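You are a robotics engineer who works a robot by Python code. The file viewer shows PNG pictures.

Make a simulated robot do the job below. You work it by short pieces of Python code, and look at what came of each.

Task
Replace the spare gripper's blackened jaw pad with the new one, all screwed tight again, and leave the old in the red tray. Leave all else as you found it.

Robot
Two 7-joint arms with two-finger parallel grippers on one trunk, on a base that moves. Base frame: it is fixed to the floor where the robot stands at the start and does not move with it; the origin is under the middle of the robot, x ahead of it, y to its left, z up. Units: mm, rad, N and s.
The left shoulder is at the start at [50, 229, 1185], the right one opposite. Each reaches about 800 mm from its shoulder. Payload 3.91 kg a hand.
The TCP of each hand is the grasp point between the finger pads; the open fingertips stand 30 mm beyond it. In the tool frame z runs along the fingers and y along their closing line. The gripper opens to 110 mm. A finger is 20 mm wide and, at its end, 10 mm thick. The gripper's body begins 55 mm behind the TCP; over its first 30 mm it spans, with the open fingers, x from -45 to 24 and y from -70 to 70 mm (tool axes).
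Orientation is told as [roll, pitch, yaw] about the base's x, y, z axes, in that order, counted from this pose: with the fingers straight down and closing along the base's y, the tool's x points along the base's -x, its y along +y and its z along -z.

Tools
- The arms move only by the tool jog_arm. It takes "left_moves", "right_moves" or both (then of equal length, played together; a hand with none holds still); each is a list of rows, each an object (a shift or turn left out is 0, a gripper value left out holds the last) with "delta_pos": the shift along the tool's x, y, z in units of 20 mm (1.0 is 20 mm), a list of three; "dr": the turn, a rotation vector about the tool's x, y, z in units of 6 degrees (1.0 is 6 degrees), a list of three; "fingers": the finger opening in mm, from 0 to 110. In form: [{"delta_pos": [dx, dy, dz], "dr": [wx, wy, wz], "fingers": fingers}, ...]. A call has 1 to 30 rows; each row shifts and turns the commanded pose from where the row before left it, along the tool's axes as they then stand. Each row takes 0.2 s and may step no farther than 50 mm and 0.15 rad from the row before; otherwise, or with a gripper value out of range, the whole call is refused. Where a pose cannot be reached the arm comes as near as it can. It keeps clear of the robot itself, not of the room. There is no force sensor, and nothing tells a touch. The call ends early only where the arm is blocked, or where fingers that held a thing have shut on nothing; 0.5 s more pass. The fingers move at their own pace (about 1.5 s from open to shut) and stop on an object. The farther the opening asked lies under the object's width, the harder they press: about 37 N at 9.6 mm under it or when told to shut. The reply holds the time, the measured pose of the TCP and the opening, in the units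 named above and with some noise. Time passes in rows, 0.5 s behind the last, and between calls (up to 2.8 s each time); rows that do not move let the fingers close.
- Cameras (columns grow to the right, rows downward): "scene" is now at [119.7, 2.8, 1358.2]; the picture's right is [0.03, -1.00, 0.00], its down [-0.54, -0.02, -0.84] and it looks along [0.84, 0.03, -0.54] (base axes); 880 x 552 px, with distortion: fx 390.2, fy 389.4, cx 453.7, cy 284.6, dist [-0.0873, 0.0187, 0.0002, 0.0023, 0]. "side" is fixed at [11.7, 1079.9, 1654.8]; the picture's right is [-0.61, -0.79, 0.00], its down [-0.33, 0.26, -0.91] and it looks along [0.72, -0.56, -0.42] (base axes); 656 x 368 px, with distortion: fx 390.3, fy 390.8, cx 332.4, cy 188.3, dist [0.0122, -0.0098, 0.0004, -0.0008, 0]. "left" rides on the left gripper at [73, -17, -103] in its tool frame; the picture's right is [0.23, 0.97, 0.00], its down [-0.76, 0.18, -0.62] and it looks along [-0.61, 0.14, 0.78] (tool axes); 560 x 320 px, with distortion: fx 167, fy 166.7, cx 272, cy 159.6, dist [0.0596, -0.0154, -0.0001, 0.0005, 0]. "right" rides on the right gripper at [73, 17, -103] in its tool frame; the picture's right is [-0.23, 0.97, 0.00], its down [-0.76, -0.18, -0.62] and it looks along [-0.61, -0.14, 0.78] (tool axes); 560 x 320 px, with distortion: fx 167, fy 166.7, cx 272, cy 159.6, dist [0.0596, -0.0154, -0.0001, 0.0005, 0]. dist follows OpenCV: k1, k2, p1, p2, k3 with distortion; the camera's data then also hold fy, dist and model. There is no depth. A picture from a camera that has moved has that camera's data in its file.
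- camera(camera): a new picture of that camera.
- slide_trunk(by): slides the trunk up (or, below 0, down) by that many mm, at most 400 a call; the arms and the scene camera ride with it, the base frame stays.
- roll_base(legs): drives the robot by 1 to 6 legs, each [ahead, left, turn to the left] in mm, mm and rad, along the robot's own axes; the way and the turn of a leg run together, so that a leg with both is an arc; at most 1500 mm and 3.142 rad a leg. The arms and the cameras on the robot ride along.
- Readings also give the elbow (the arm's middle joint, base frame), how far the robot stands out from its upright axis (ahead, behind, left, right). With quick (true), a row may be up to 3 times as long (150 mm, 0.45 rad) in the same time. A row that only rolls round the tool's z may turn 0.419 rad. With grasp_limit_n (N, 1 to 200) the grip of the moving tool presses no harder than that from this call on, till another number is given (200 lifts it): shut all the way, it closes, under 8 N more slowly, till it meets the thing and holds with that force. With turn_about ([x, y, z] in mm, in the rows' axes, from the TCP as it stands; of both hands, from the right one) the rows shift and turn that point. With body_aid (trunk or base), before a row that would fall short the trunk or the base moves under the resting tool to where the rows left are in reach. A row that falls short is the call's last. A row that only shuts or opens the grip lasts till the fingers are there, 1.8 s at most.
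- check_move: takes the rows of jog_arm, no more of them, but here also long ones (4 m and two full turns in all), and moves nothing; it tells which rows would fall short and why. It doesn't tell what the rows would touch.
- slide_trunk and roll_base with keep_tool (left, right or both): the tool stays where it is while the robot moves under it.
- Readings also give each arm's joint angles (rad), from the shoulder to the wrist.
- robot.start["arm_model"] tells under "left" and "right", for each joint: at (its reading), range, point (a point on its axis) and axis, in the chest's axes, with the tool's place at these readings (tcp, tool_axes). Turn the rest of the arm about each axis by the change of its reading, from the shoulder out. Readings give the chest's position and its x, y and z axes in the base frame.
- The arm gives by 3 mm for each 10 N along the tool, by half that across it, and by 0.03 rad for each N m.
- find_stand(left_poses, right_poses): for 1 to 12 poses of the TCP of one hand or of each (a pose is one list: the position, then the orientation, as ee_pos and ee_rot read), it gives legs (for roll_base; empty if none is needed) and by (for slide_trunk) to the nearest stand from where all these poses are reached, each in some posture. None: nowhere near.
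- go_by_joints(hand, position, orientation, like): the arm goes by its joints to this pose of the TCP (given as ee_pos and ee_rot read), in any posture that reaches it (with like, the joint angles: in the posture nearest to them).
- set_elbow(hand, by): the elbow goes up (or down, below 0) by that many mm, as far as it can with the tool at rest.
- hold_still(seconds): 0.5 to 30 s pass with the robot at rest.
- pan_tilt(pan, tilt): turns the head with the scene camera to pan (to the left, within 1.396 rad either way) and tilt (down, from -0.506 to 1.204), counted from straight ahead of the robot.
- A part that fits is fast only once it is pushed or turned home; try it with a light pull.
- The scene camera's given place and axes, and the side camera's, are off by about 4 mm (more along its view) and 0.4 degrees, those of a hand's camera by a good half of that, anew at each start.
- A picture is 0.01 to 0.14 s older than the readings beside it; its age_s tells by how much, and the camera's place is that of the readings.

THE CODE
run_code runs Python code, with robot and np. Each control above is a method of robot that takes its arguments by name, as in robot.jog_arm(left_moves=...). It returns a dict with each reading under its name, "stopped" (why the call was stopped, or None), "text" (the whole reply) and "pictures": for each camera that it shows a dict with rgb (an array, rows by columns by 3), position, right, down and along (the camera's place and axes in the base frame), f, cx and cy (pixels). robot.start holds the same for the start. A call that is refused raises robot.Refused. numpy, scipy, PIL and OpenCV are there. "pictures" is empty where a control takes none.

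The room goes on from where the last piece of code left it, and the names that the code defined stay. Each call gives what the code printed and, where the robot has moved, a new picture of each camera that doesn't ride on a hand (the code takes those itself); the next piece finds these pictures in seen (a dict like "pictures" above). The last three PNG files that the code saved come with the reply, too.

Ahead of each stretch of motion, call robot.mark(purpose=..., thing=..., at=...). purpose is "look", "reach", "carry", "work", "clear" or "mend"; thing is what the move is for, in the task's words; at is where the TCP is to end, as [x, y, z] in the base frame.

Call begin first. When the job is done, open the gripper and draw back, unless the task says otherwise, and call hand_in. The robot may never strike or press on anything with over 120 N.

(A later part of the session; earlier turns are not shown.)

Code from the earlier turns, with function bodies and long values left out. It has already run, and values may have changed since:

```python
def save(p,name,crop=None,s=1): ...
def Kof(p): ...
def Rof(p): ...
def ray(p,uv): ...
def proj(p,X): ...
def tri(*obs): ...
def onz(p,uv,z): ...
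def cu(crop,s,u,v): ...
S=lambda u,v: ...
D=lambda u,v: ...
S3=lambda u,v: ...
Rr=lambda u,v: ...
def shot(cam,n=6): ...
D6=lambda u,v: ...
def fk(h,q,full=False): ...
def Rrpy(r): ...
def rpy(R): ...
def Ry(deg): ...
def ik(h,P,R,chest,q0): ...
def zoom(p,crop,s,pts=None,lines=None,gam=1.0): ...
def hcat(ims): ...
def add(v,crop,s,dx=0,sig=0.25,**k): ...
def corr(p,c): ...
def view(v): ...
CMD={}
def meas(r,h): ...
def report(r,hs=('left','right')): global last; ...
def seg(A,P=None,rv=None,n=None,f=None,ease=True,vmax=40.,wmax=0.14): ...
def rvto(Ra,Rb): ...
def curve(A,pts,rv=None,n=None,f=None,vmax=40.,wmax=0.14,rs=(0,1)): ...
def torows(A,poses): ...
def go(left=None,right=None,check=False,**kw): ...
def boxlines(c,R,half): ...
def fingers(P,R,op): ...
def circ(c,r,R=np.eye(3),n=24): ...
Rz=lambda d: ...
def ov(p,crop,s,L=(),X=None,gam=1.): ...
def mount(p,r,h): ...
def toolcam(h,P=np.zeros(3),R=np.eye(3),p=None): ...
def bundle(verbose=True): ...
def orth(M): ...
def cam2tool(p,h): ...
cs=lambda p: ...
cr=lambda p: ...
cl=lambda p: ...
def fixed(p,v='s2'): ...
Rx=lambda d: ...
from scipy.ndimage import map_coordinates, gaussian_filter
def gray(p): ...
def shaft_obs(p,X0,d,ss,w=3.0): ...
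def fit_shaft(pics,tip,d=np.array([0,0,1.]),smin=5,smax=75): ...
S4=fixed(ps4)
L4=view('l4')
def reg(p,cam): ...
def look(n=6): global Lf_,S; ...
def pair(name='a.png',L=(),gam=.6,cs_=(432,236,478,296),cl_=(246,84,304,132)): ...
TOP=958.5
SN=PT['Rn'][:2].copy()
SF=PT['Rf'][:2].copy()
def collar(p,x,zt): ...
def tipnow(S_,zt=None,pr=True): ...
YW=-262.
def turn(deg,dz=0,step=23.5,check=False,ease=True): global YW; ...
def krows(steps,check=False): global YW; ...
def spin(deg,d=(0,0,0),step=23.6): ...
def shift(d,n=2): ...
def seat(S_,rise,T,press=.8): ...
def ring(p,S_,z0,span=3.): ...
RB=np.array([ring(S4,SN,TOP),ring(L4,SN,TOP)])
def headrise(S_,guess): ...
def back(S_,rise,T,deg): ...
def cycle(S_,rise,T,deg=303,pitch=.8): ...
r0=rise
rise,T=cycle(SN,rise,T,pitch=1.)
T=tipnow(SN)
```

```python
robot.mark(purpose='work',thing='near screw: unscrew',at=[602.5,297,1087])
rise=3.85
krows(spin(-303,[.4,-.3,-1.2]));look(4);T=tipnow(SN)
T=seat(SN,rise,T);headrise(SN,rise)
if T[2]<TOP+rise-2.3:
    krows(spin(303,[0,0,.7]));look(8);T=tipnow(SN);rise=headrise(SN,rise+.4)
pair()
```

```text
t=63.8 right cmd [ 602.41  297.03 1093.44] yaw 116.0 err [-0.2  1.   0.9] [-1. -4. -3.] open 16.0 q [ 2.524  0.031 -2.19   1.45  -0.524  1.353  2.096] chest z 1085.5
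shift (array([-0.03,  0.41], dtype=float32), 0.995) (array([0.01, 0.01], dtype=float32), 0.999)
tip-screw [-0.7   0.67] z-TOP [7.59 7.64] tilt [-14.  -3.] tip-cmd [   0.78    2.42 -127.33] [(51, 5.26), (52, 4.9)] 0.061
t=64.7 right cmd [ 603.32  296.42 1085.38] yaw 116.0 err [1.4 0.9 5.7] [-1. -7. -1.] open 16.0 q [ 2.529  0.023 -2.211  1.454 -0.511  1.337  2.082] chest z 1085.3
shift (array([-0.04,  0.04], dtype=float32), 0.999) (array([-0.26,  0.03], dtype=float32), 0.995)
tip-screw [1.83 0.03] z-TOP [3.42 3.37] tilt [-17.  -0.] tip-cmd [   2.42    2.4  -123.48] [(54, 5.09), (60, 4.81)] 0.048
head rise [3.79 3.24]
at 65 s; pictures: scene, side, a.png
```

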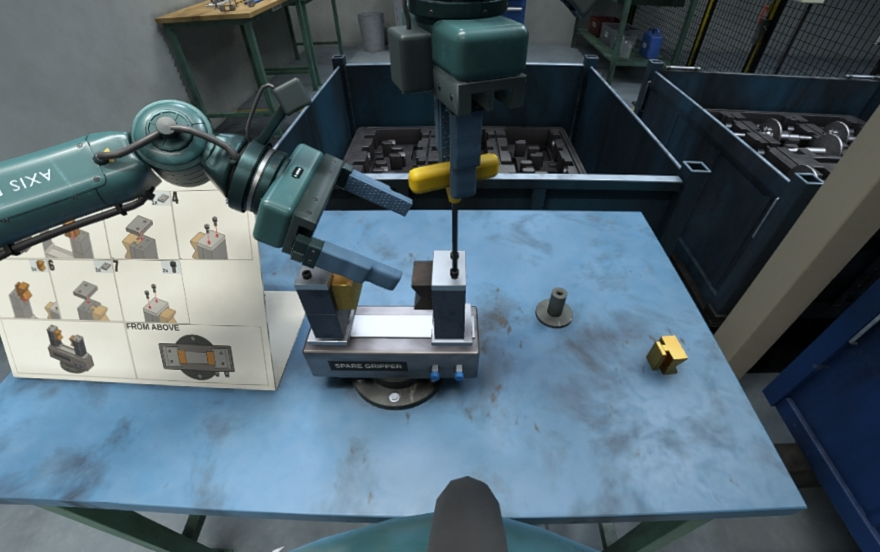

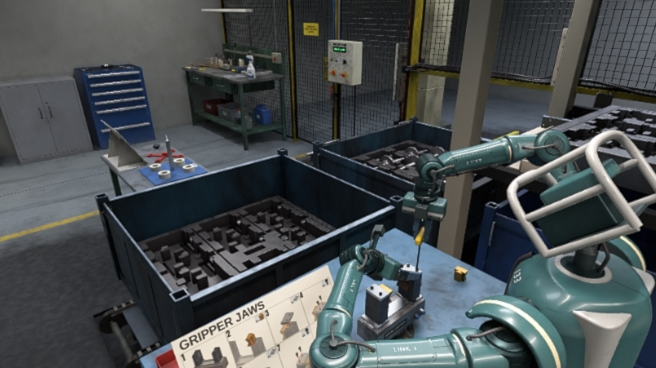

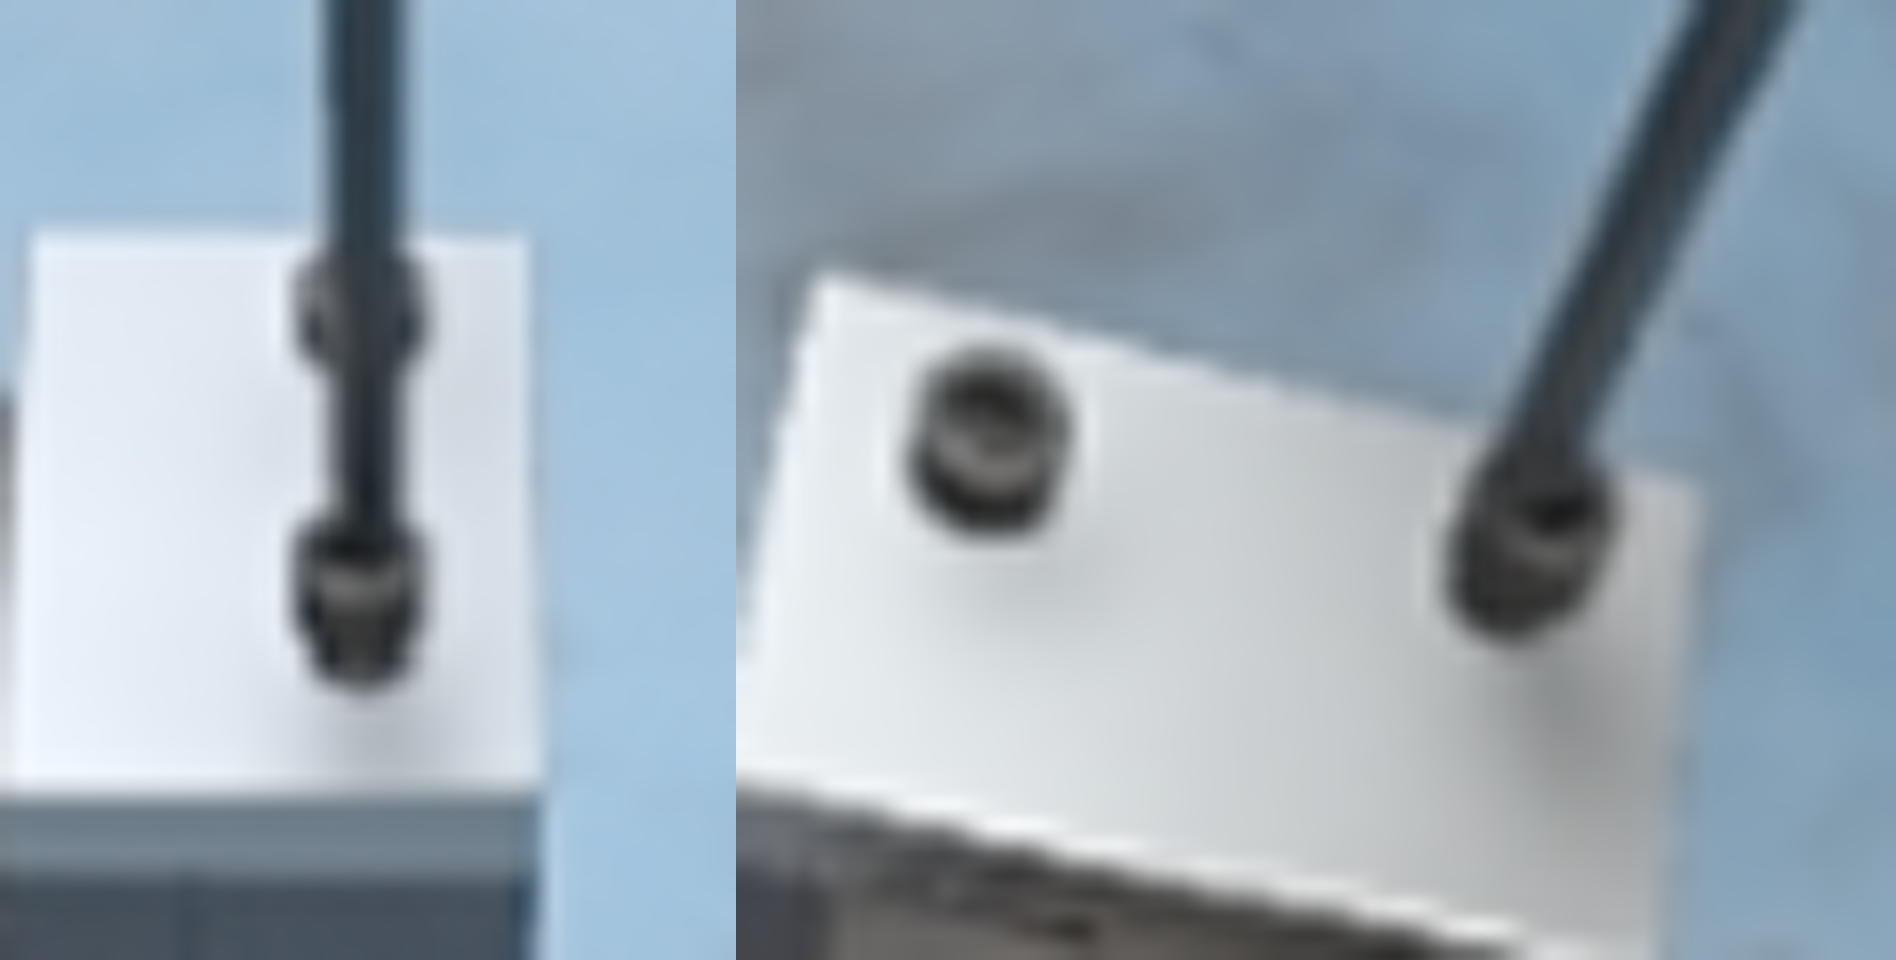

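```python
robot.mark(purpose='mend',thing='near screw: reseat the key',at=[601.6,296.4,1086])
krows(shift([-.5,0,3.3],1)+shift([-1.3,0,0],1));look(4);T=tipnow(SN)
def zc(zt): return zt+128.2-CMD['right'][0][2]   # shift that commands the tip to height zt
if np.linalg.norm(T[:2]-SN)<.8:
    robot.mark(purpose='work',thing='near screw: unscrew',at=[602,297,1086])
    krows(shift([.3,0,zc(TOP+rise-4.2)],2));look(4);T=tipnow(SN);headrise(SN,rise)
    if T[2]<TOP+rise-2.3:
        krows(spin(303,[0,0,.7]));look(8);T=tipnow(SN);rise=headrise(SN,rise+.4)
pair()
```

```text
t=65.5 right cmd [ 601.52  296.42 1088.68] yaw 116.0 err [ 0.5 -0.   1.3] [-1. -5.  0.] open 16.0 q [ 2.534  0.026 -2.208  1.464 -0.51   1.332  2.086] chest z 1083.6
shift (array([ 0.05, -0.01], dtype=float32), 1.0) (array([ 0.02, -0.12], dtype=float32), 0.998)
tip-screw [-0.56 -0.21] z-TOP [2.73 2.72] tilt [-20.   6.] tip-cmd [   1.82    2.16 -127.45] [(54, 5.09), (57, 4.89)] 0.06
t=66.0 right cmd [ 601.82  296.42 1086.35] yaw 116.0 err [-0.6  0.2  1.7] [ 4. -5.  0.] open 16.0 q [ 2.532  0.03  -2.21   1.471 -0.511  1.325  2.086] chest z 1083.7
shift (array([0.04, 0.08], dtype=float32), 0.999) (array([ 0.09, -0.06], dtype=float32), 0.999)
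tip-screw [-0.21 -0.49] z-TOP [1.65 1.3 ] tilt [-21.   6.] tip-cmd [   1.87    1.88 -126.38] [(53, 5.15), (59, 4.79)] 0.062
head rise [4.   4.05]
t=69.2 right cmd [ 600.    297.63 1087.05] yaw 59.0 err [ 0.5 -0.1  1.2] [-2. -3. -7.] open 16.0 q [ 1.927  0.171 -1.393  1.47  -1.237  1.833 -2.784] chest z 1083.8
shift (array([-0.13, -0.26], dtype=float32), 0.987) (array([0.07, 0.1 ], dtype=float32), 0.997)
tip-screw [-0.75  0.25] z-TOP [1.65 1.1 ] tilt [-14.   3.] tip-cmd [   3.15    1.41 -127.17] [(53, 5.29), (59, 4.84)] 0.058
head rise [5.05 4.41]
at 69 s; pictures: scene, side, a.png
```

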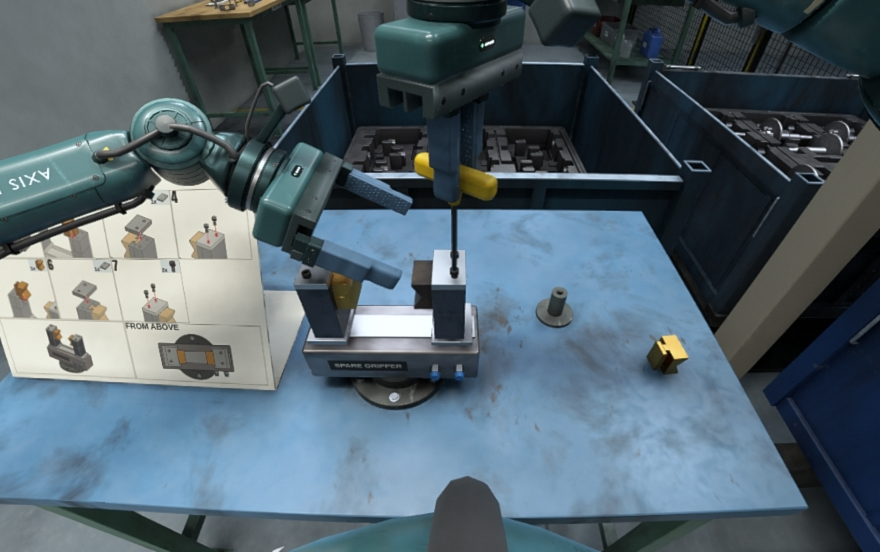

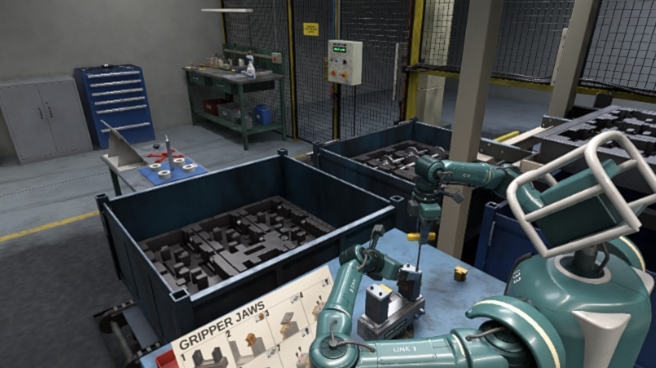

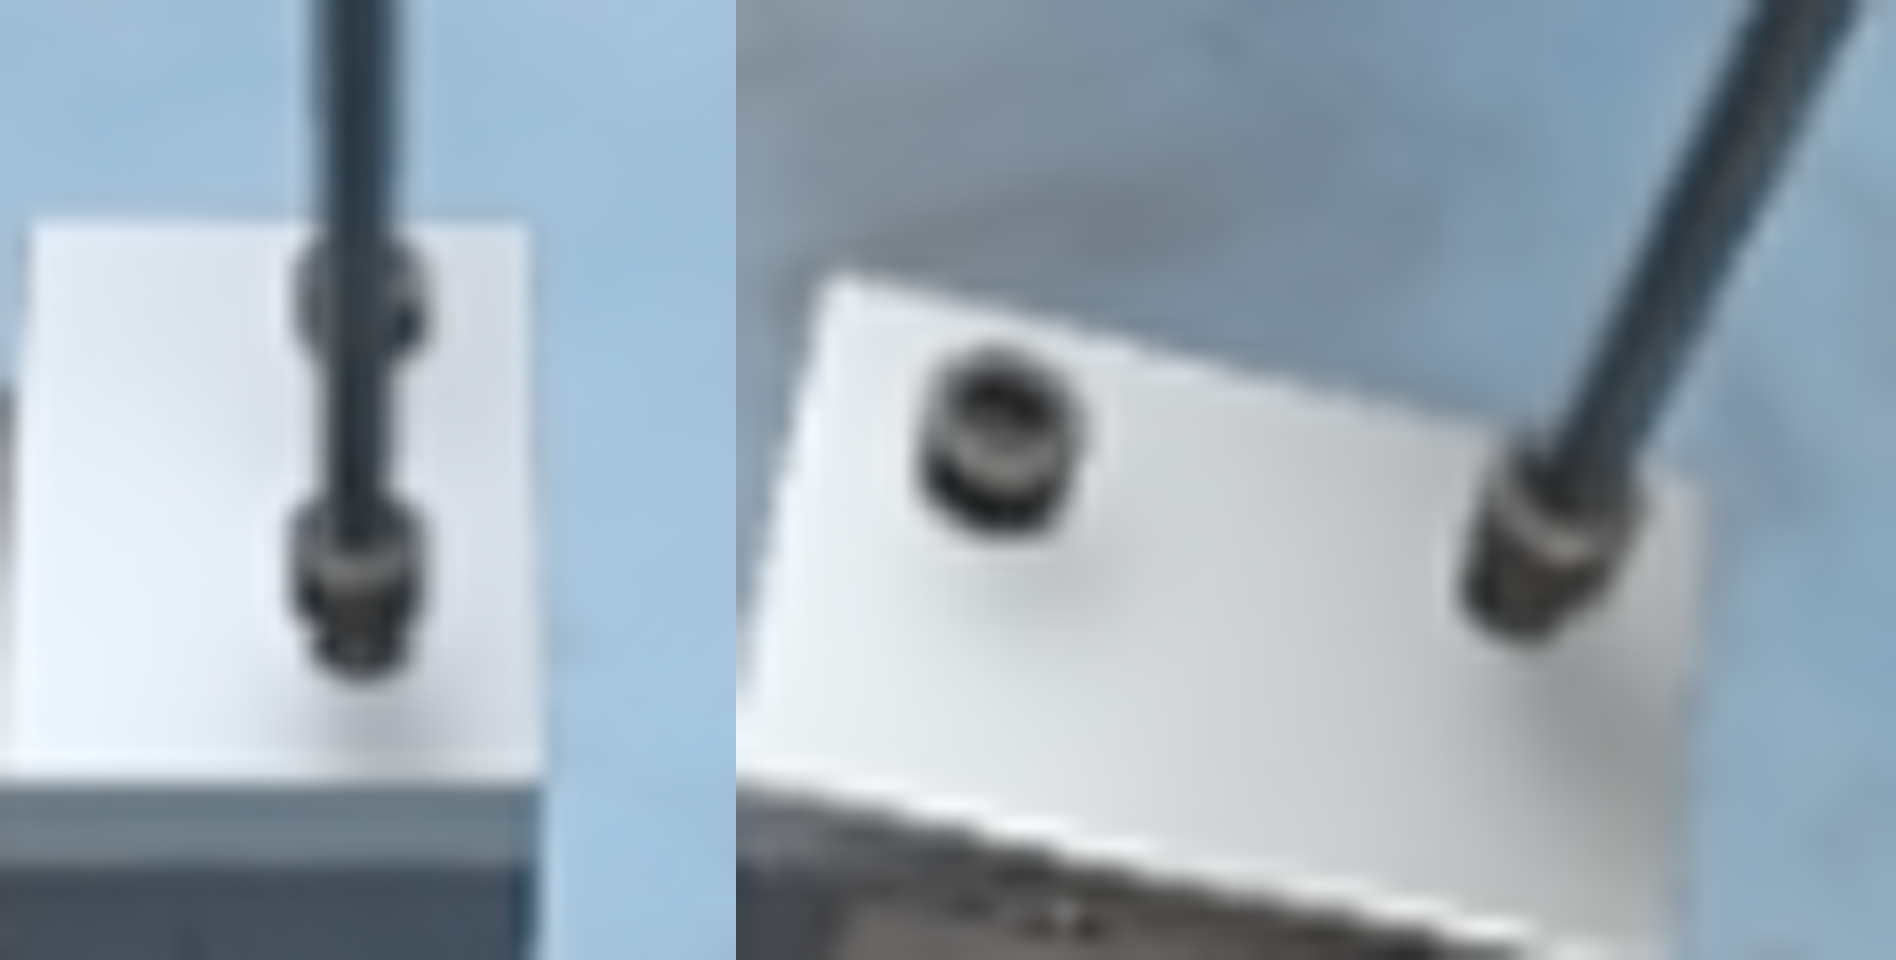

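```python
FREE=[np.array([1.3,2.2])]*3
def seat(S_,rise,T,ctr=None):
    """light first touch; returns the tip once it is inside the socket's mouth"""
    ctr=S_ if ctr is None else ctr
    cur=T[:2]-CMD['right'][0][:2];FREE.append(cur);est=.55*cur+.45*np.mean(FREE[-6:],0)
    e=ctr-est-CMD['right'][0][:2];dz=zc(TOP+rise-1.8)
    krows(shift([e[0],e[1],dz*.25],1)+shift([0,0,dz*.75],2))
    for k in range(4):
        look(4);T=tipnow(S_);e=ctr-T[:2];d=T[2]-TOP-rise
        if d<-1.1 and np.linalg.norm(e)<1.0 or np.linalg.norm(e)<.55: return T
        krows(shift([e[0]*.9,e[1]*.9,0],1))
    pair();raise RuntimeError('no entry')
def stroke(S_,rise,deg,press=.9,dz=None):
    dz=deg/360 if dz is None else dz
    krows(shift([0,0,zc(TOP+rise-3.5-press)],2)+spin(deg,[.5*np.sign(deg),-.3*np.sign(deg),dz]));look(8);T=tipnow(S_);return headrise(S_,rise+dz*.7),T
def cycle(S_,rise,deg=303):
    krows(shift([0,0,zc(TOP+rise+2.5)],2)+spin(-deg,[-.5*np.sign(deg),.3*np.sign(deg),0]));look(6);T=tipnow(S_);r1=headrise(S_,rise)
    if abs(r1-rise)>.8: pair();raise RuntimeError('screw moved')
    rise=(r1+rise)/2
    seat(S_,rise,T)
    r2,T=stroke(S_,rise,deg);print('--- gained',round(r2-rise,2),'rise',round(r2,2),'depth',round(T[2]-TOP-r2,2));return r2
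rise=cycle(SN,rise)
pair()
```

```text
t=72.8 right cmd [ 601.32  296.72 1093.93] yaw 116.0 err [2.4 0.8 0.1] [ 1.  2. -2.] open 16.0 q [ 2.541  0.023 -2.215  1.45  -0.494  1.346  2.073] chest z 1084.8
shift (array([-0.08, -0.02], dtype=float32), 1.0) (array([ 0.01, -0.01], dtype=float32), 0.999)
tip-screw [-1.38  1.17] z-TOP [7.68 7.53] tilt [-10. -21.] tip-cmd [   1.2     3.24 -127.82] [(51, 5.13), (51, 4.89)] 0.073
head rise [3.9  3.59]
Traceback (most recent call last):
  File "code34", line 23, in <module>
    rise=cycle(SN,rise)
  File "code34", line 19, in cycle
    if abs(r1-rise)>.8: pair();raise RuntimeError('screw moved')
                               ^^^^^^^^^^^^^^^^^^^^^^^^^^^^^^^^^
RuntimeError: screw moved
at 73 s; pictures: scene, side, a.png
```

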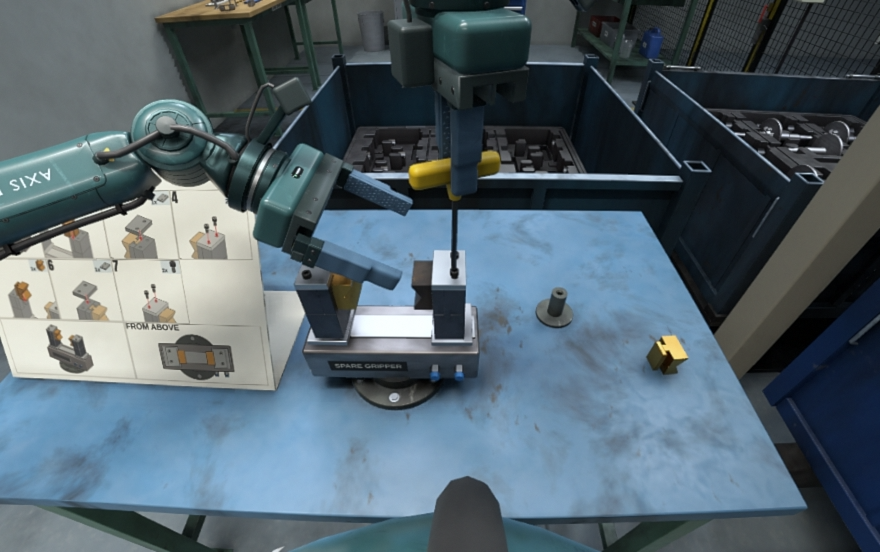

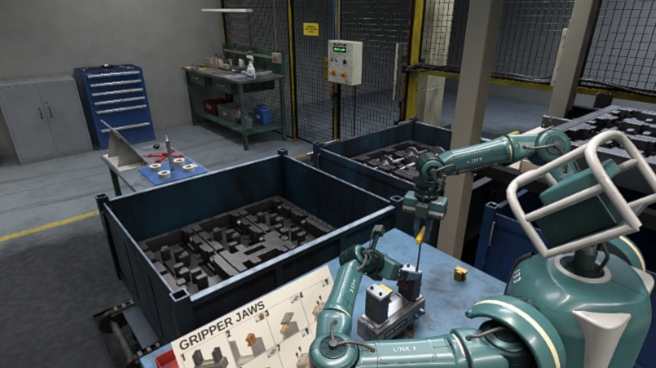

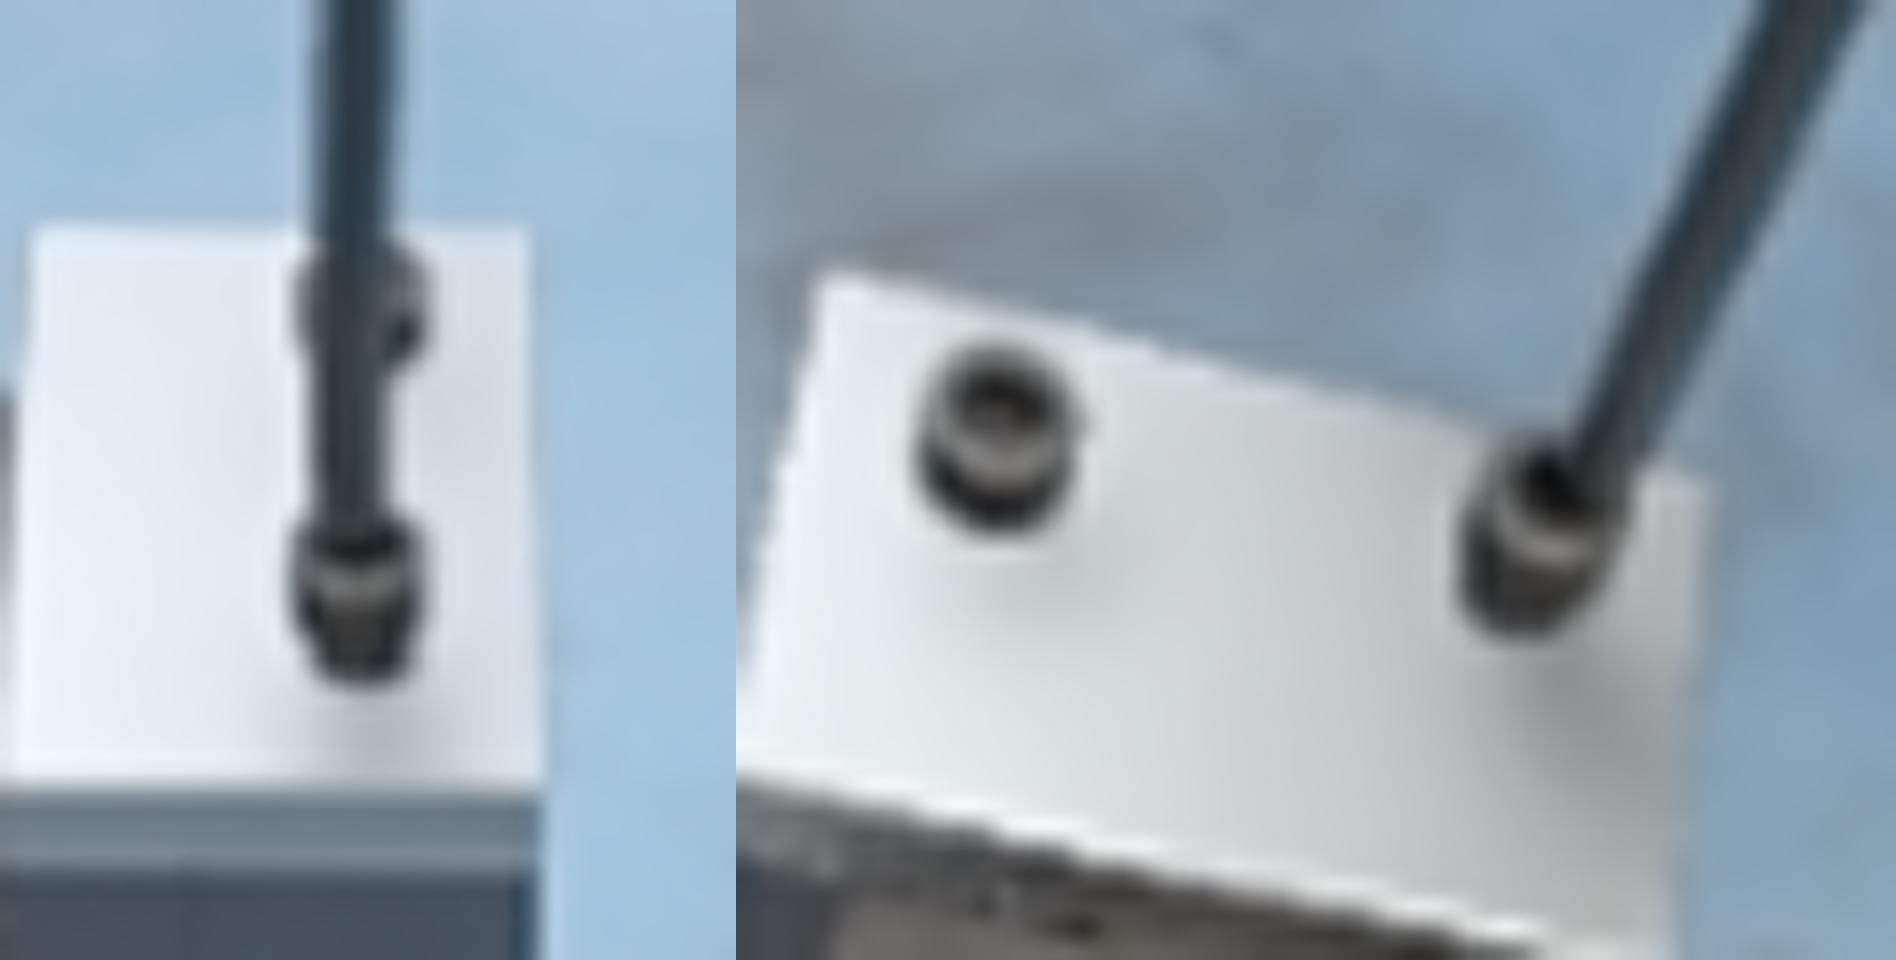

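```python
robot.mark(purpose='reach',thing='far screw of the blackened jaw pad',at=[634.5,298.3,1083])
d=np.r_[SF-T[:2],0] if False else np.r_[SF-(CMD['right'][0][:2]+[1.25,2.8]),0]
dz=zc(TOP+2.3)
krows([(d*.15+[0,0,.8],-3),(d*.3,-5),(d*.3+[0,0,-.8],-5),(d*.2+[0,0,dz*.5],-3),(d*.05+[0,0,dz*.5],-2)])
look(6);T=tipnow(SF);headrise(SN,3.8)
RBn=RB.copy();RBf=np.array([ring(view('s2'),SF,TOP),ring(L4,SF,TOP)])
def headrise(S_,guess):
    v=np.array([ring(p,S_,TOP+guess) for p in(S,Lf_)])-(RBf if S_[0]>620 else RBn);print('head rise',v.round(2));return float(np.nanmean(v))
pair('b.png')
robot.mark(purpose='work',thing='far screw: unscrew',at=[634.5,298.3,1083])
seat(SF,0,T)
pair()
```

```text
t=74.2 right cmd [ 633.71  298.09 1089.  ] yaw 98.0 err [ 1.5  0.3 -0.9] [ 2. -2. -6.] open 16.0 q [ 2.464 -0.012 -2.238  1.323 -0.518  1.375  2.337] chest z 1085.1
shift (array([0.07, 0.4 ], dtype=float32), 0.995) (array([-0. , -0.1], dtype=float32), 0.996)
tip-screw [1.02 0.89] z-TOP [2.4 2.1] tilt [-21. -13.] tip-cmd [   2.96    3.52 -128.25] [(43, 4.66), (47, 4.99)] 0.122
head rise [3.95 3.71]
t=75.2 right cmd [ 633.26  297.64 1084.9 ] yaw 98.0 err [2.6 1.1 0.5] [ 0. -1. -6.] open 16.0 q [ 2.463 -0.012 -2.239  1.33  -0.52   1.368  2.339] chest z 1085.2
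shift (array([-0.05,  0.41], dtype=float32), 0.995) (array([0.02, 0.02], dtype=float32), 0.996)
tip-screw [0.73 0.67] z-TOP [-0.85  0.5 ] tilt [-20. -12.] tip-cmd [   3.13    3.74 -126.58] [(47, 4.62), (49, 4.91)] 0.146
t=75.5 right cmd [ 632.6   297.04 1084.9 ] yaw 98.0 err [3.2 1.6 0.4] [ 0. -1. -4.] open 16.0 q [ 2.463 -0.01  -2.239  1.332 -0.52   1.368  2.339] chest z 1085.1
shift (array([-0.01,  0.41], dtype=float32), 0.995) (array([ 0.01, -0.02], dtype=float32), 0.996)
tip-screw [0.64 0.65] z-TOP [-1.    0.15] tilt [-19. -18.] tip-cmd [   3.69    4.33 -126.83] [(48, 4.55), (49, 4.91)] 0.144
t=76.2 right cmd [ 632.03  296.46 1084.9 ] yaw 98.0 err [-0.  -0.3  0.9] [ 2. -2. -4.] open 16.0 q [ 2.466 -0.007 -2.239  1.339 -0.52   1.365  2.34 ] chest z 1085.1
shift (array([-0.01,  0.44], dtype=float32), 0.995) (array([ 0.05, -0.01], dtype=float32), 0.996)
tip-screw [-0.45 -0.15] z-TOP [-0.35  0.2 ] tilt [-20. -10.] tip-cmd [   3.18    4.12 -126.48] [(48, 4.58), (44, 4.84)] 0.079
at 76 s; pictures: scene, side, b.png, a.png
```

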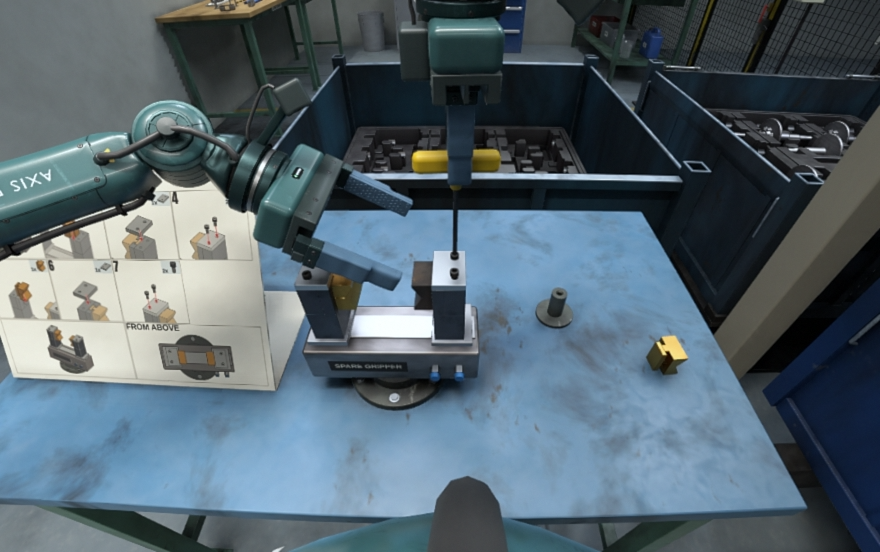

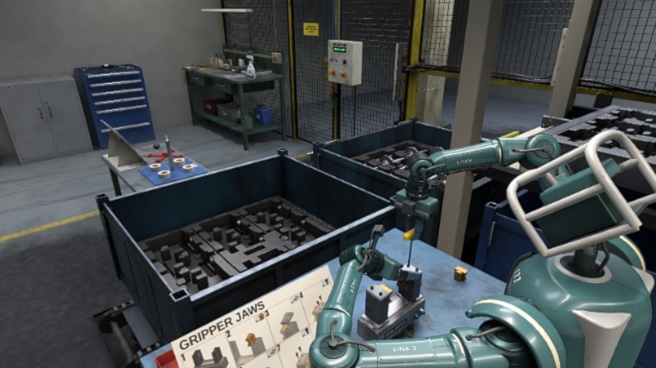

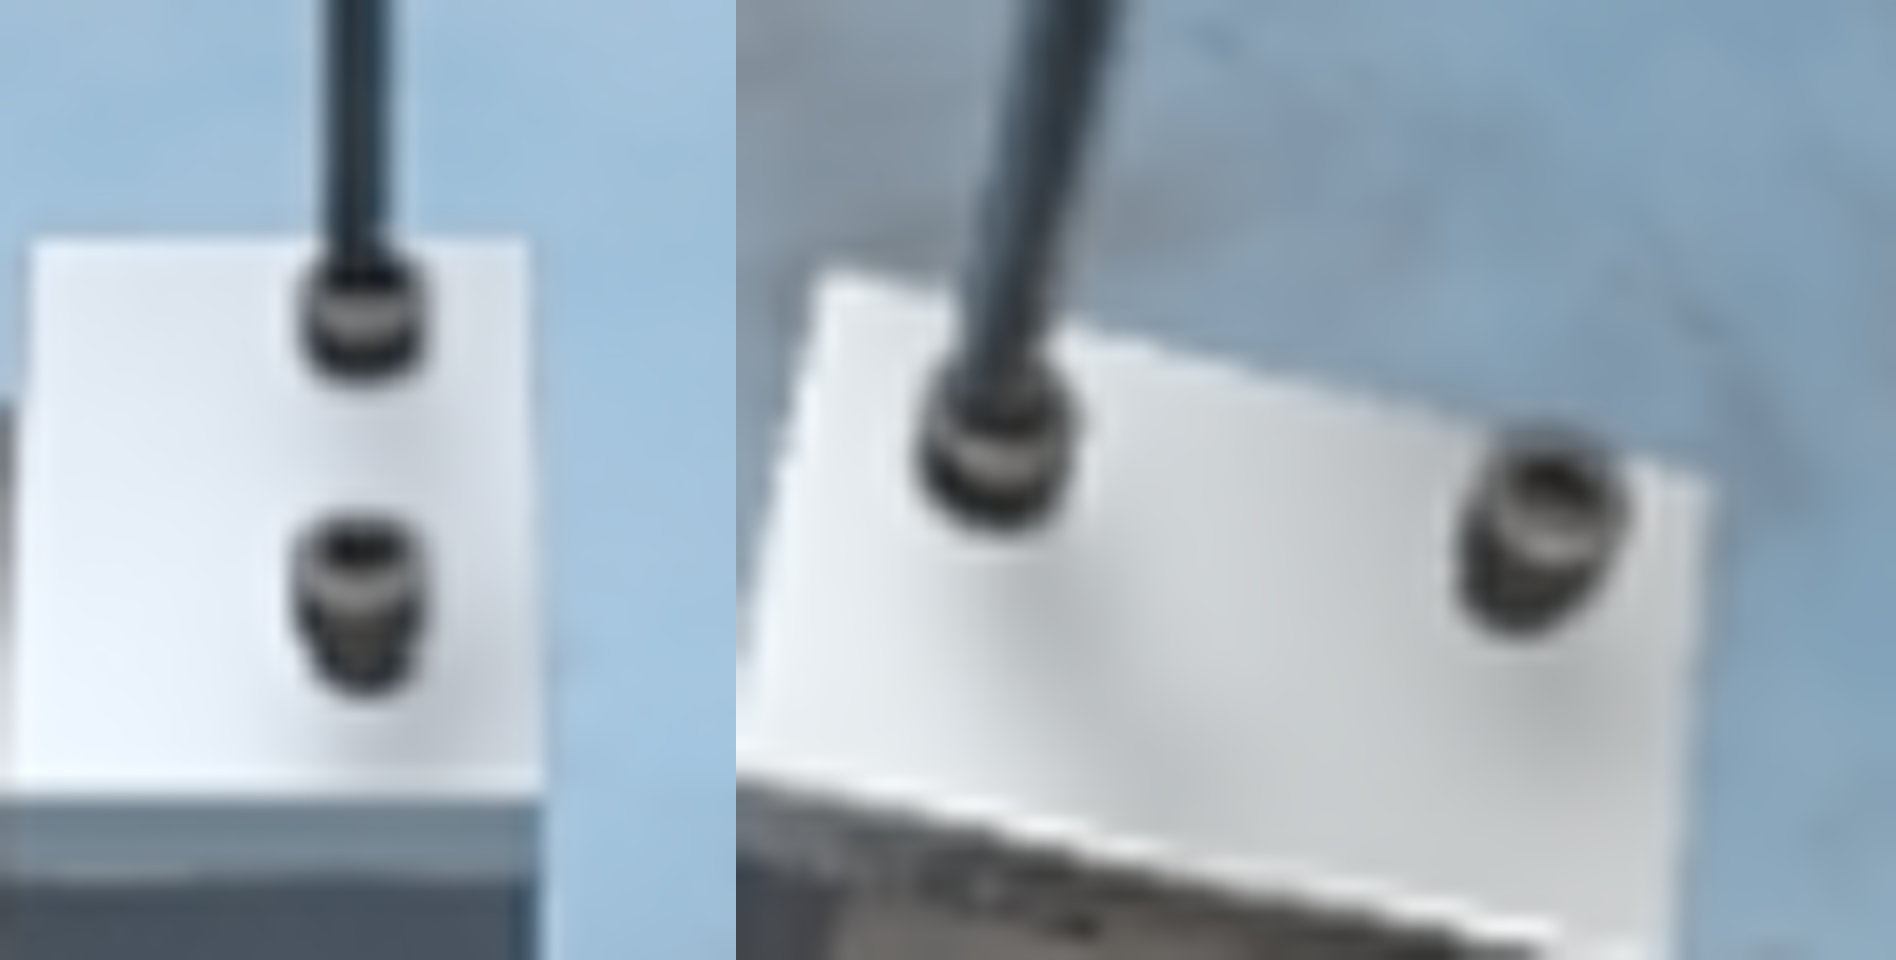

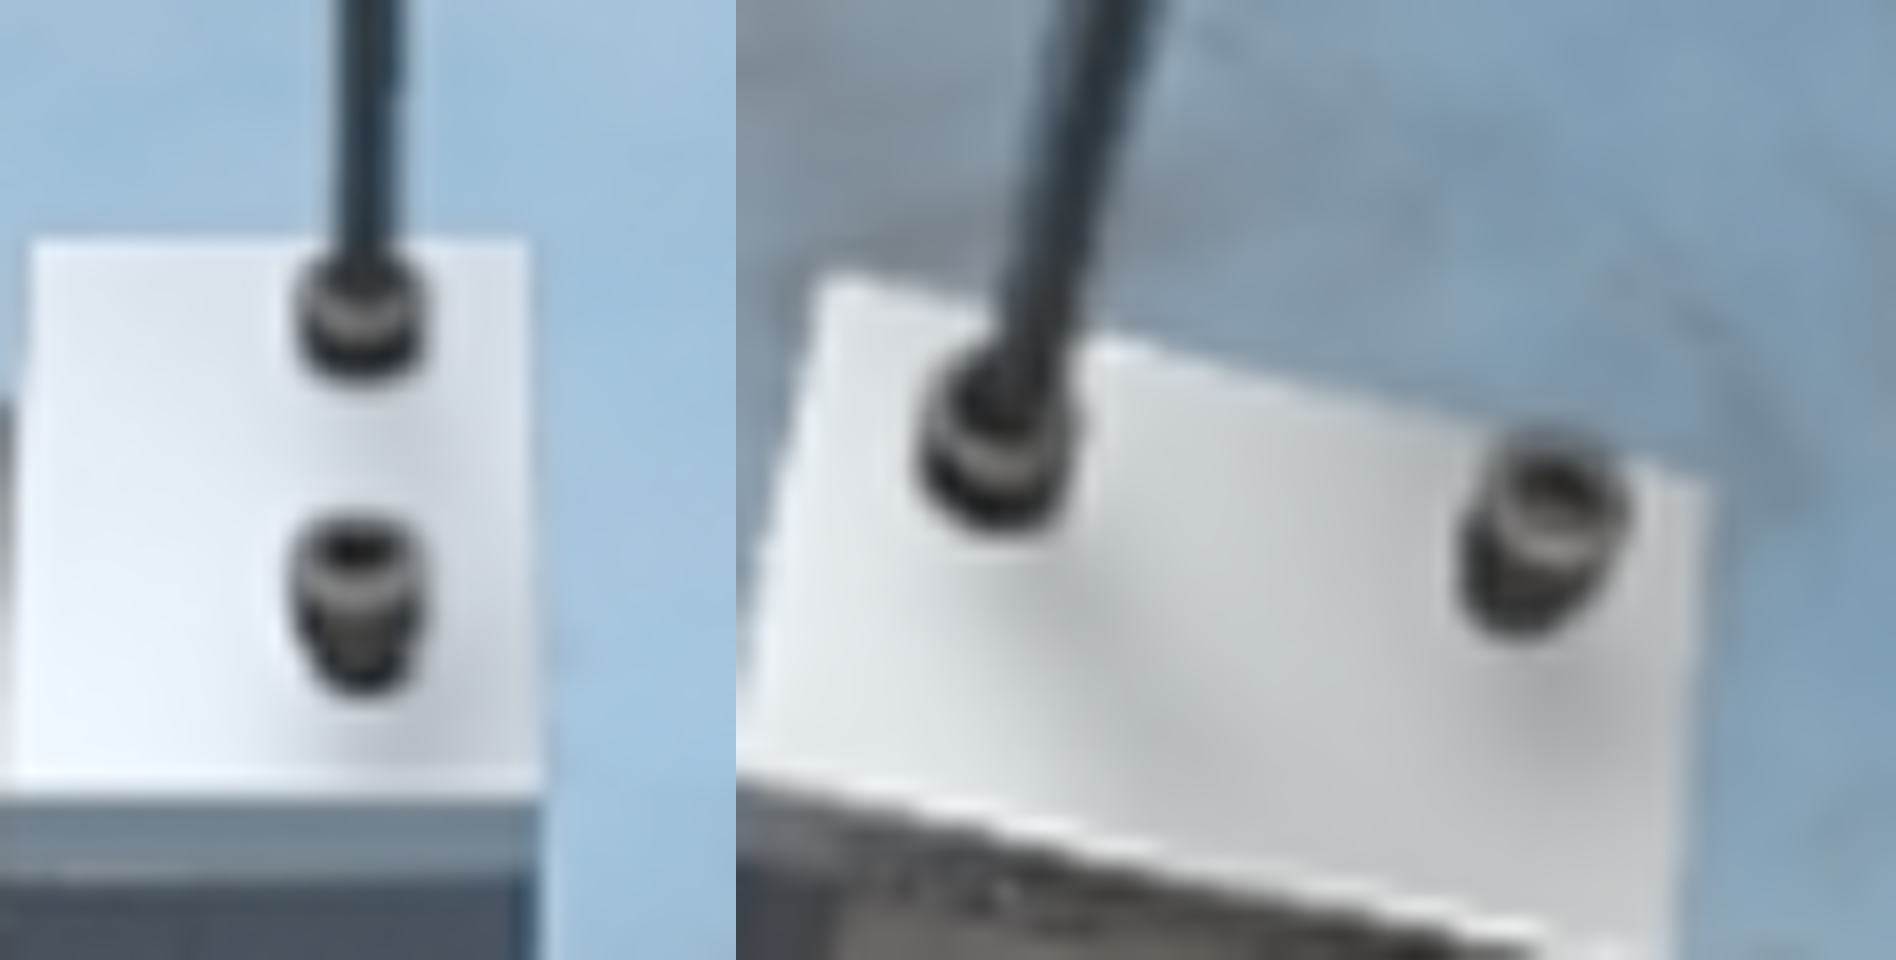

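```python
ECC=CMD['right'][1].T@np.array([1.7,2.9,0]);print(ECC)
krows([([.15,.05,0],8)]+[([0,0,-.1],8)]*3)
look(6);T=tipnow(SF);pair()
```

```text
[-2.635 -2.087  0.   ]
t=77.5 right cmd [ 633.97  296.04 1084.6 ] yaw 130.0 err [0.8 0.4 0.5] [ 7. -4. -3.] open 16.0 q [ 2.389  0.049 -2.122  1.339 -0.651  1.41   1.854] chest z 1085.2
shift (array([0.11, 0.44], dtype=float32), 0.994) (array([ 0.07, -0.13], dtype=float32), 0.995)
tip-screw [-0.06  0.35] z-TOP [-0.7  -1.25] tilt [ -8. -32.] tip-cmd [   1.62    5.03 -127.08] [(47, 4.86), (45, 4.8)] 0.096
at 77 s; pictures: scene, side, a.png
```

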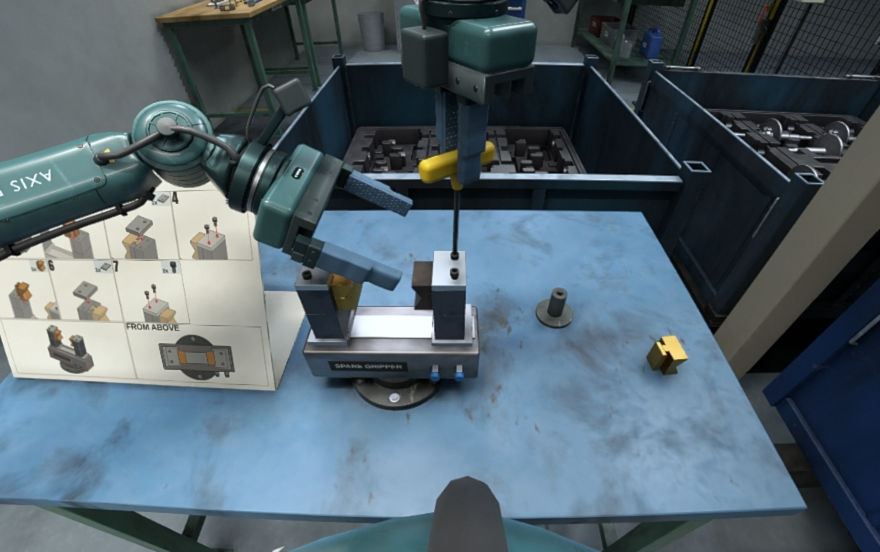

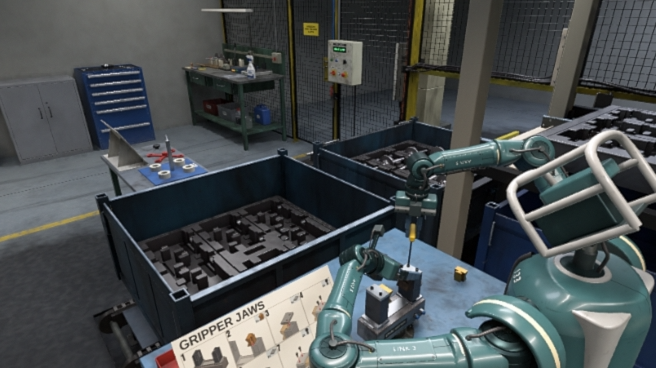

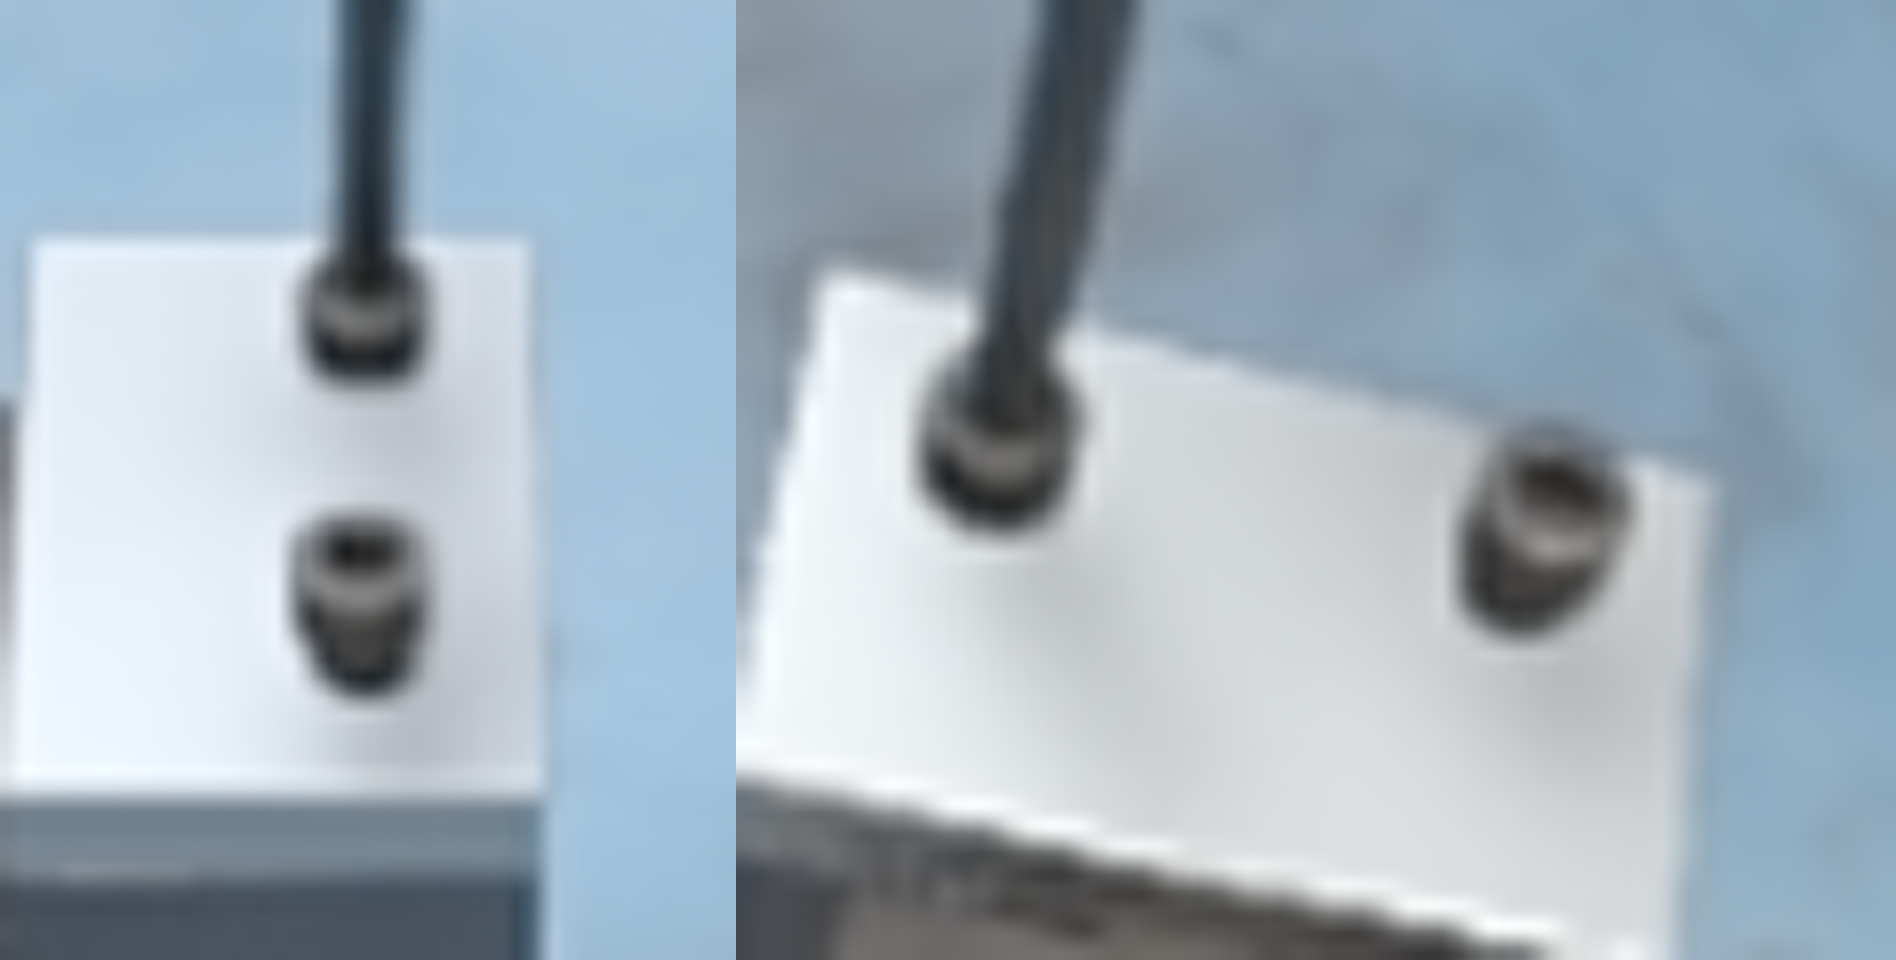

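```python
krows(shift([0,.3,-3.0],2));look(6);T=tipnow(SF)
if T[2]<TOP-2.5:
    krows([([0,0,0],8)]*3+spin(59-YW-24,[.3,0,.5])[0:]);look(8);T=tipnow(SF);rise=headrise(SF,.6)
pair()
```

```text
t=78.0 right cmd [ 633.97  296.34 1081.6 ] yaw 130.0 err [0.3 0.2 3.5] [ 6. -9. -1.] open 16.0 q [ 2.391  0.049 -2.122  1.344 -0.654  1.407  1.857] chest z 1085.2
shift (array([0.07, 0.4 ], dtype=float32), 0.995) (array([-0.  , -0.07], dtype=float32), 0.996)
tip-screw [0.05 0.42] z-TOP [-1.1 -1.3] tilt [-13. -29.] tip-cmd [   1.73    4.79 -124.3 ] [(50, 4.83), (47, 4.78)] 0.069
at 78 s; pictures: scene, side, a.png
```

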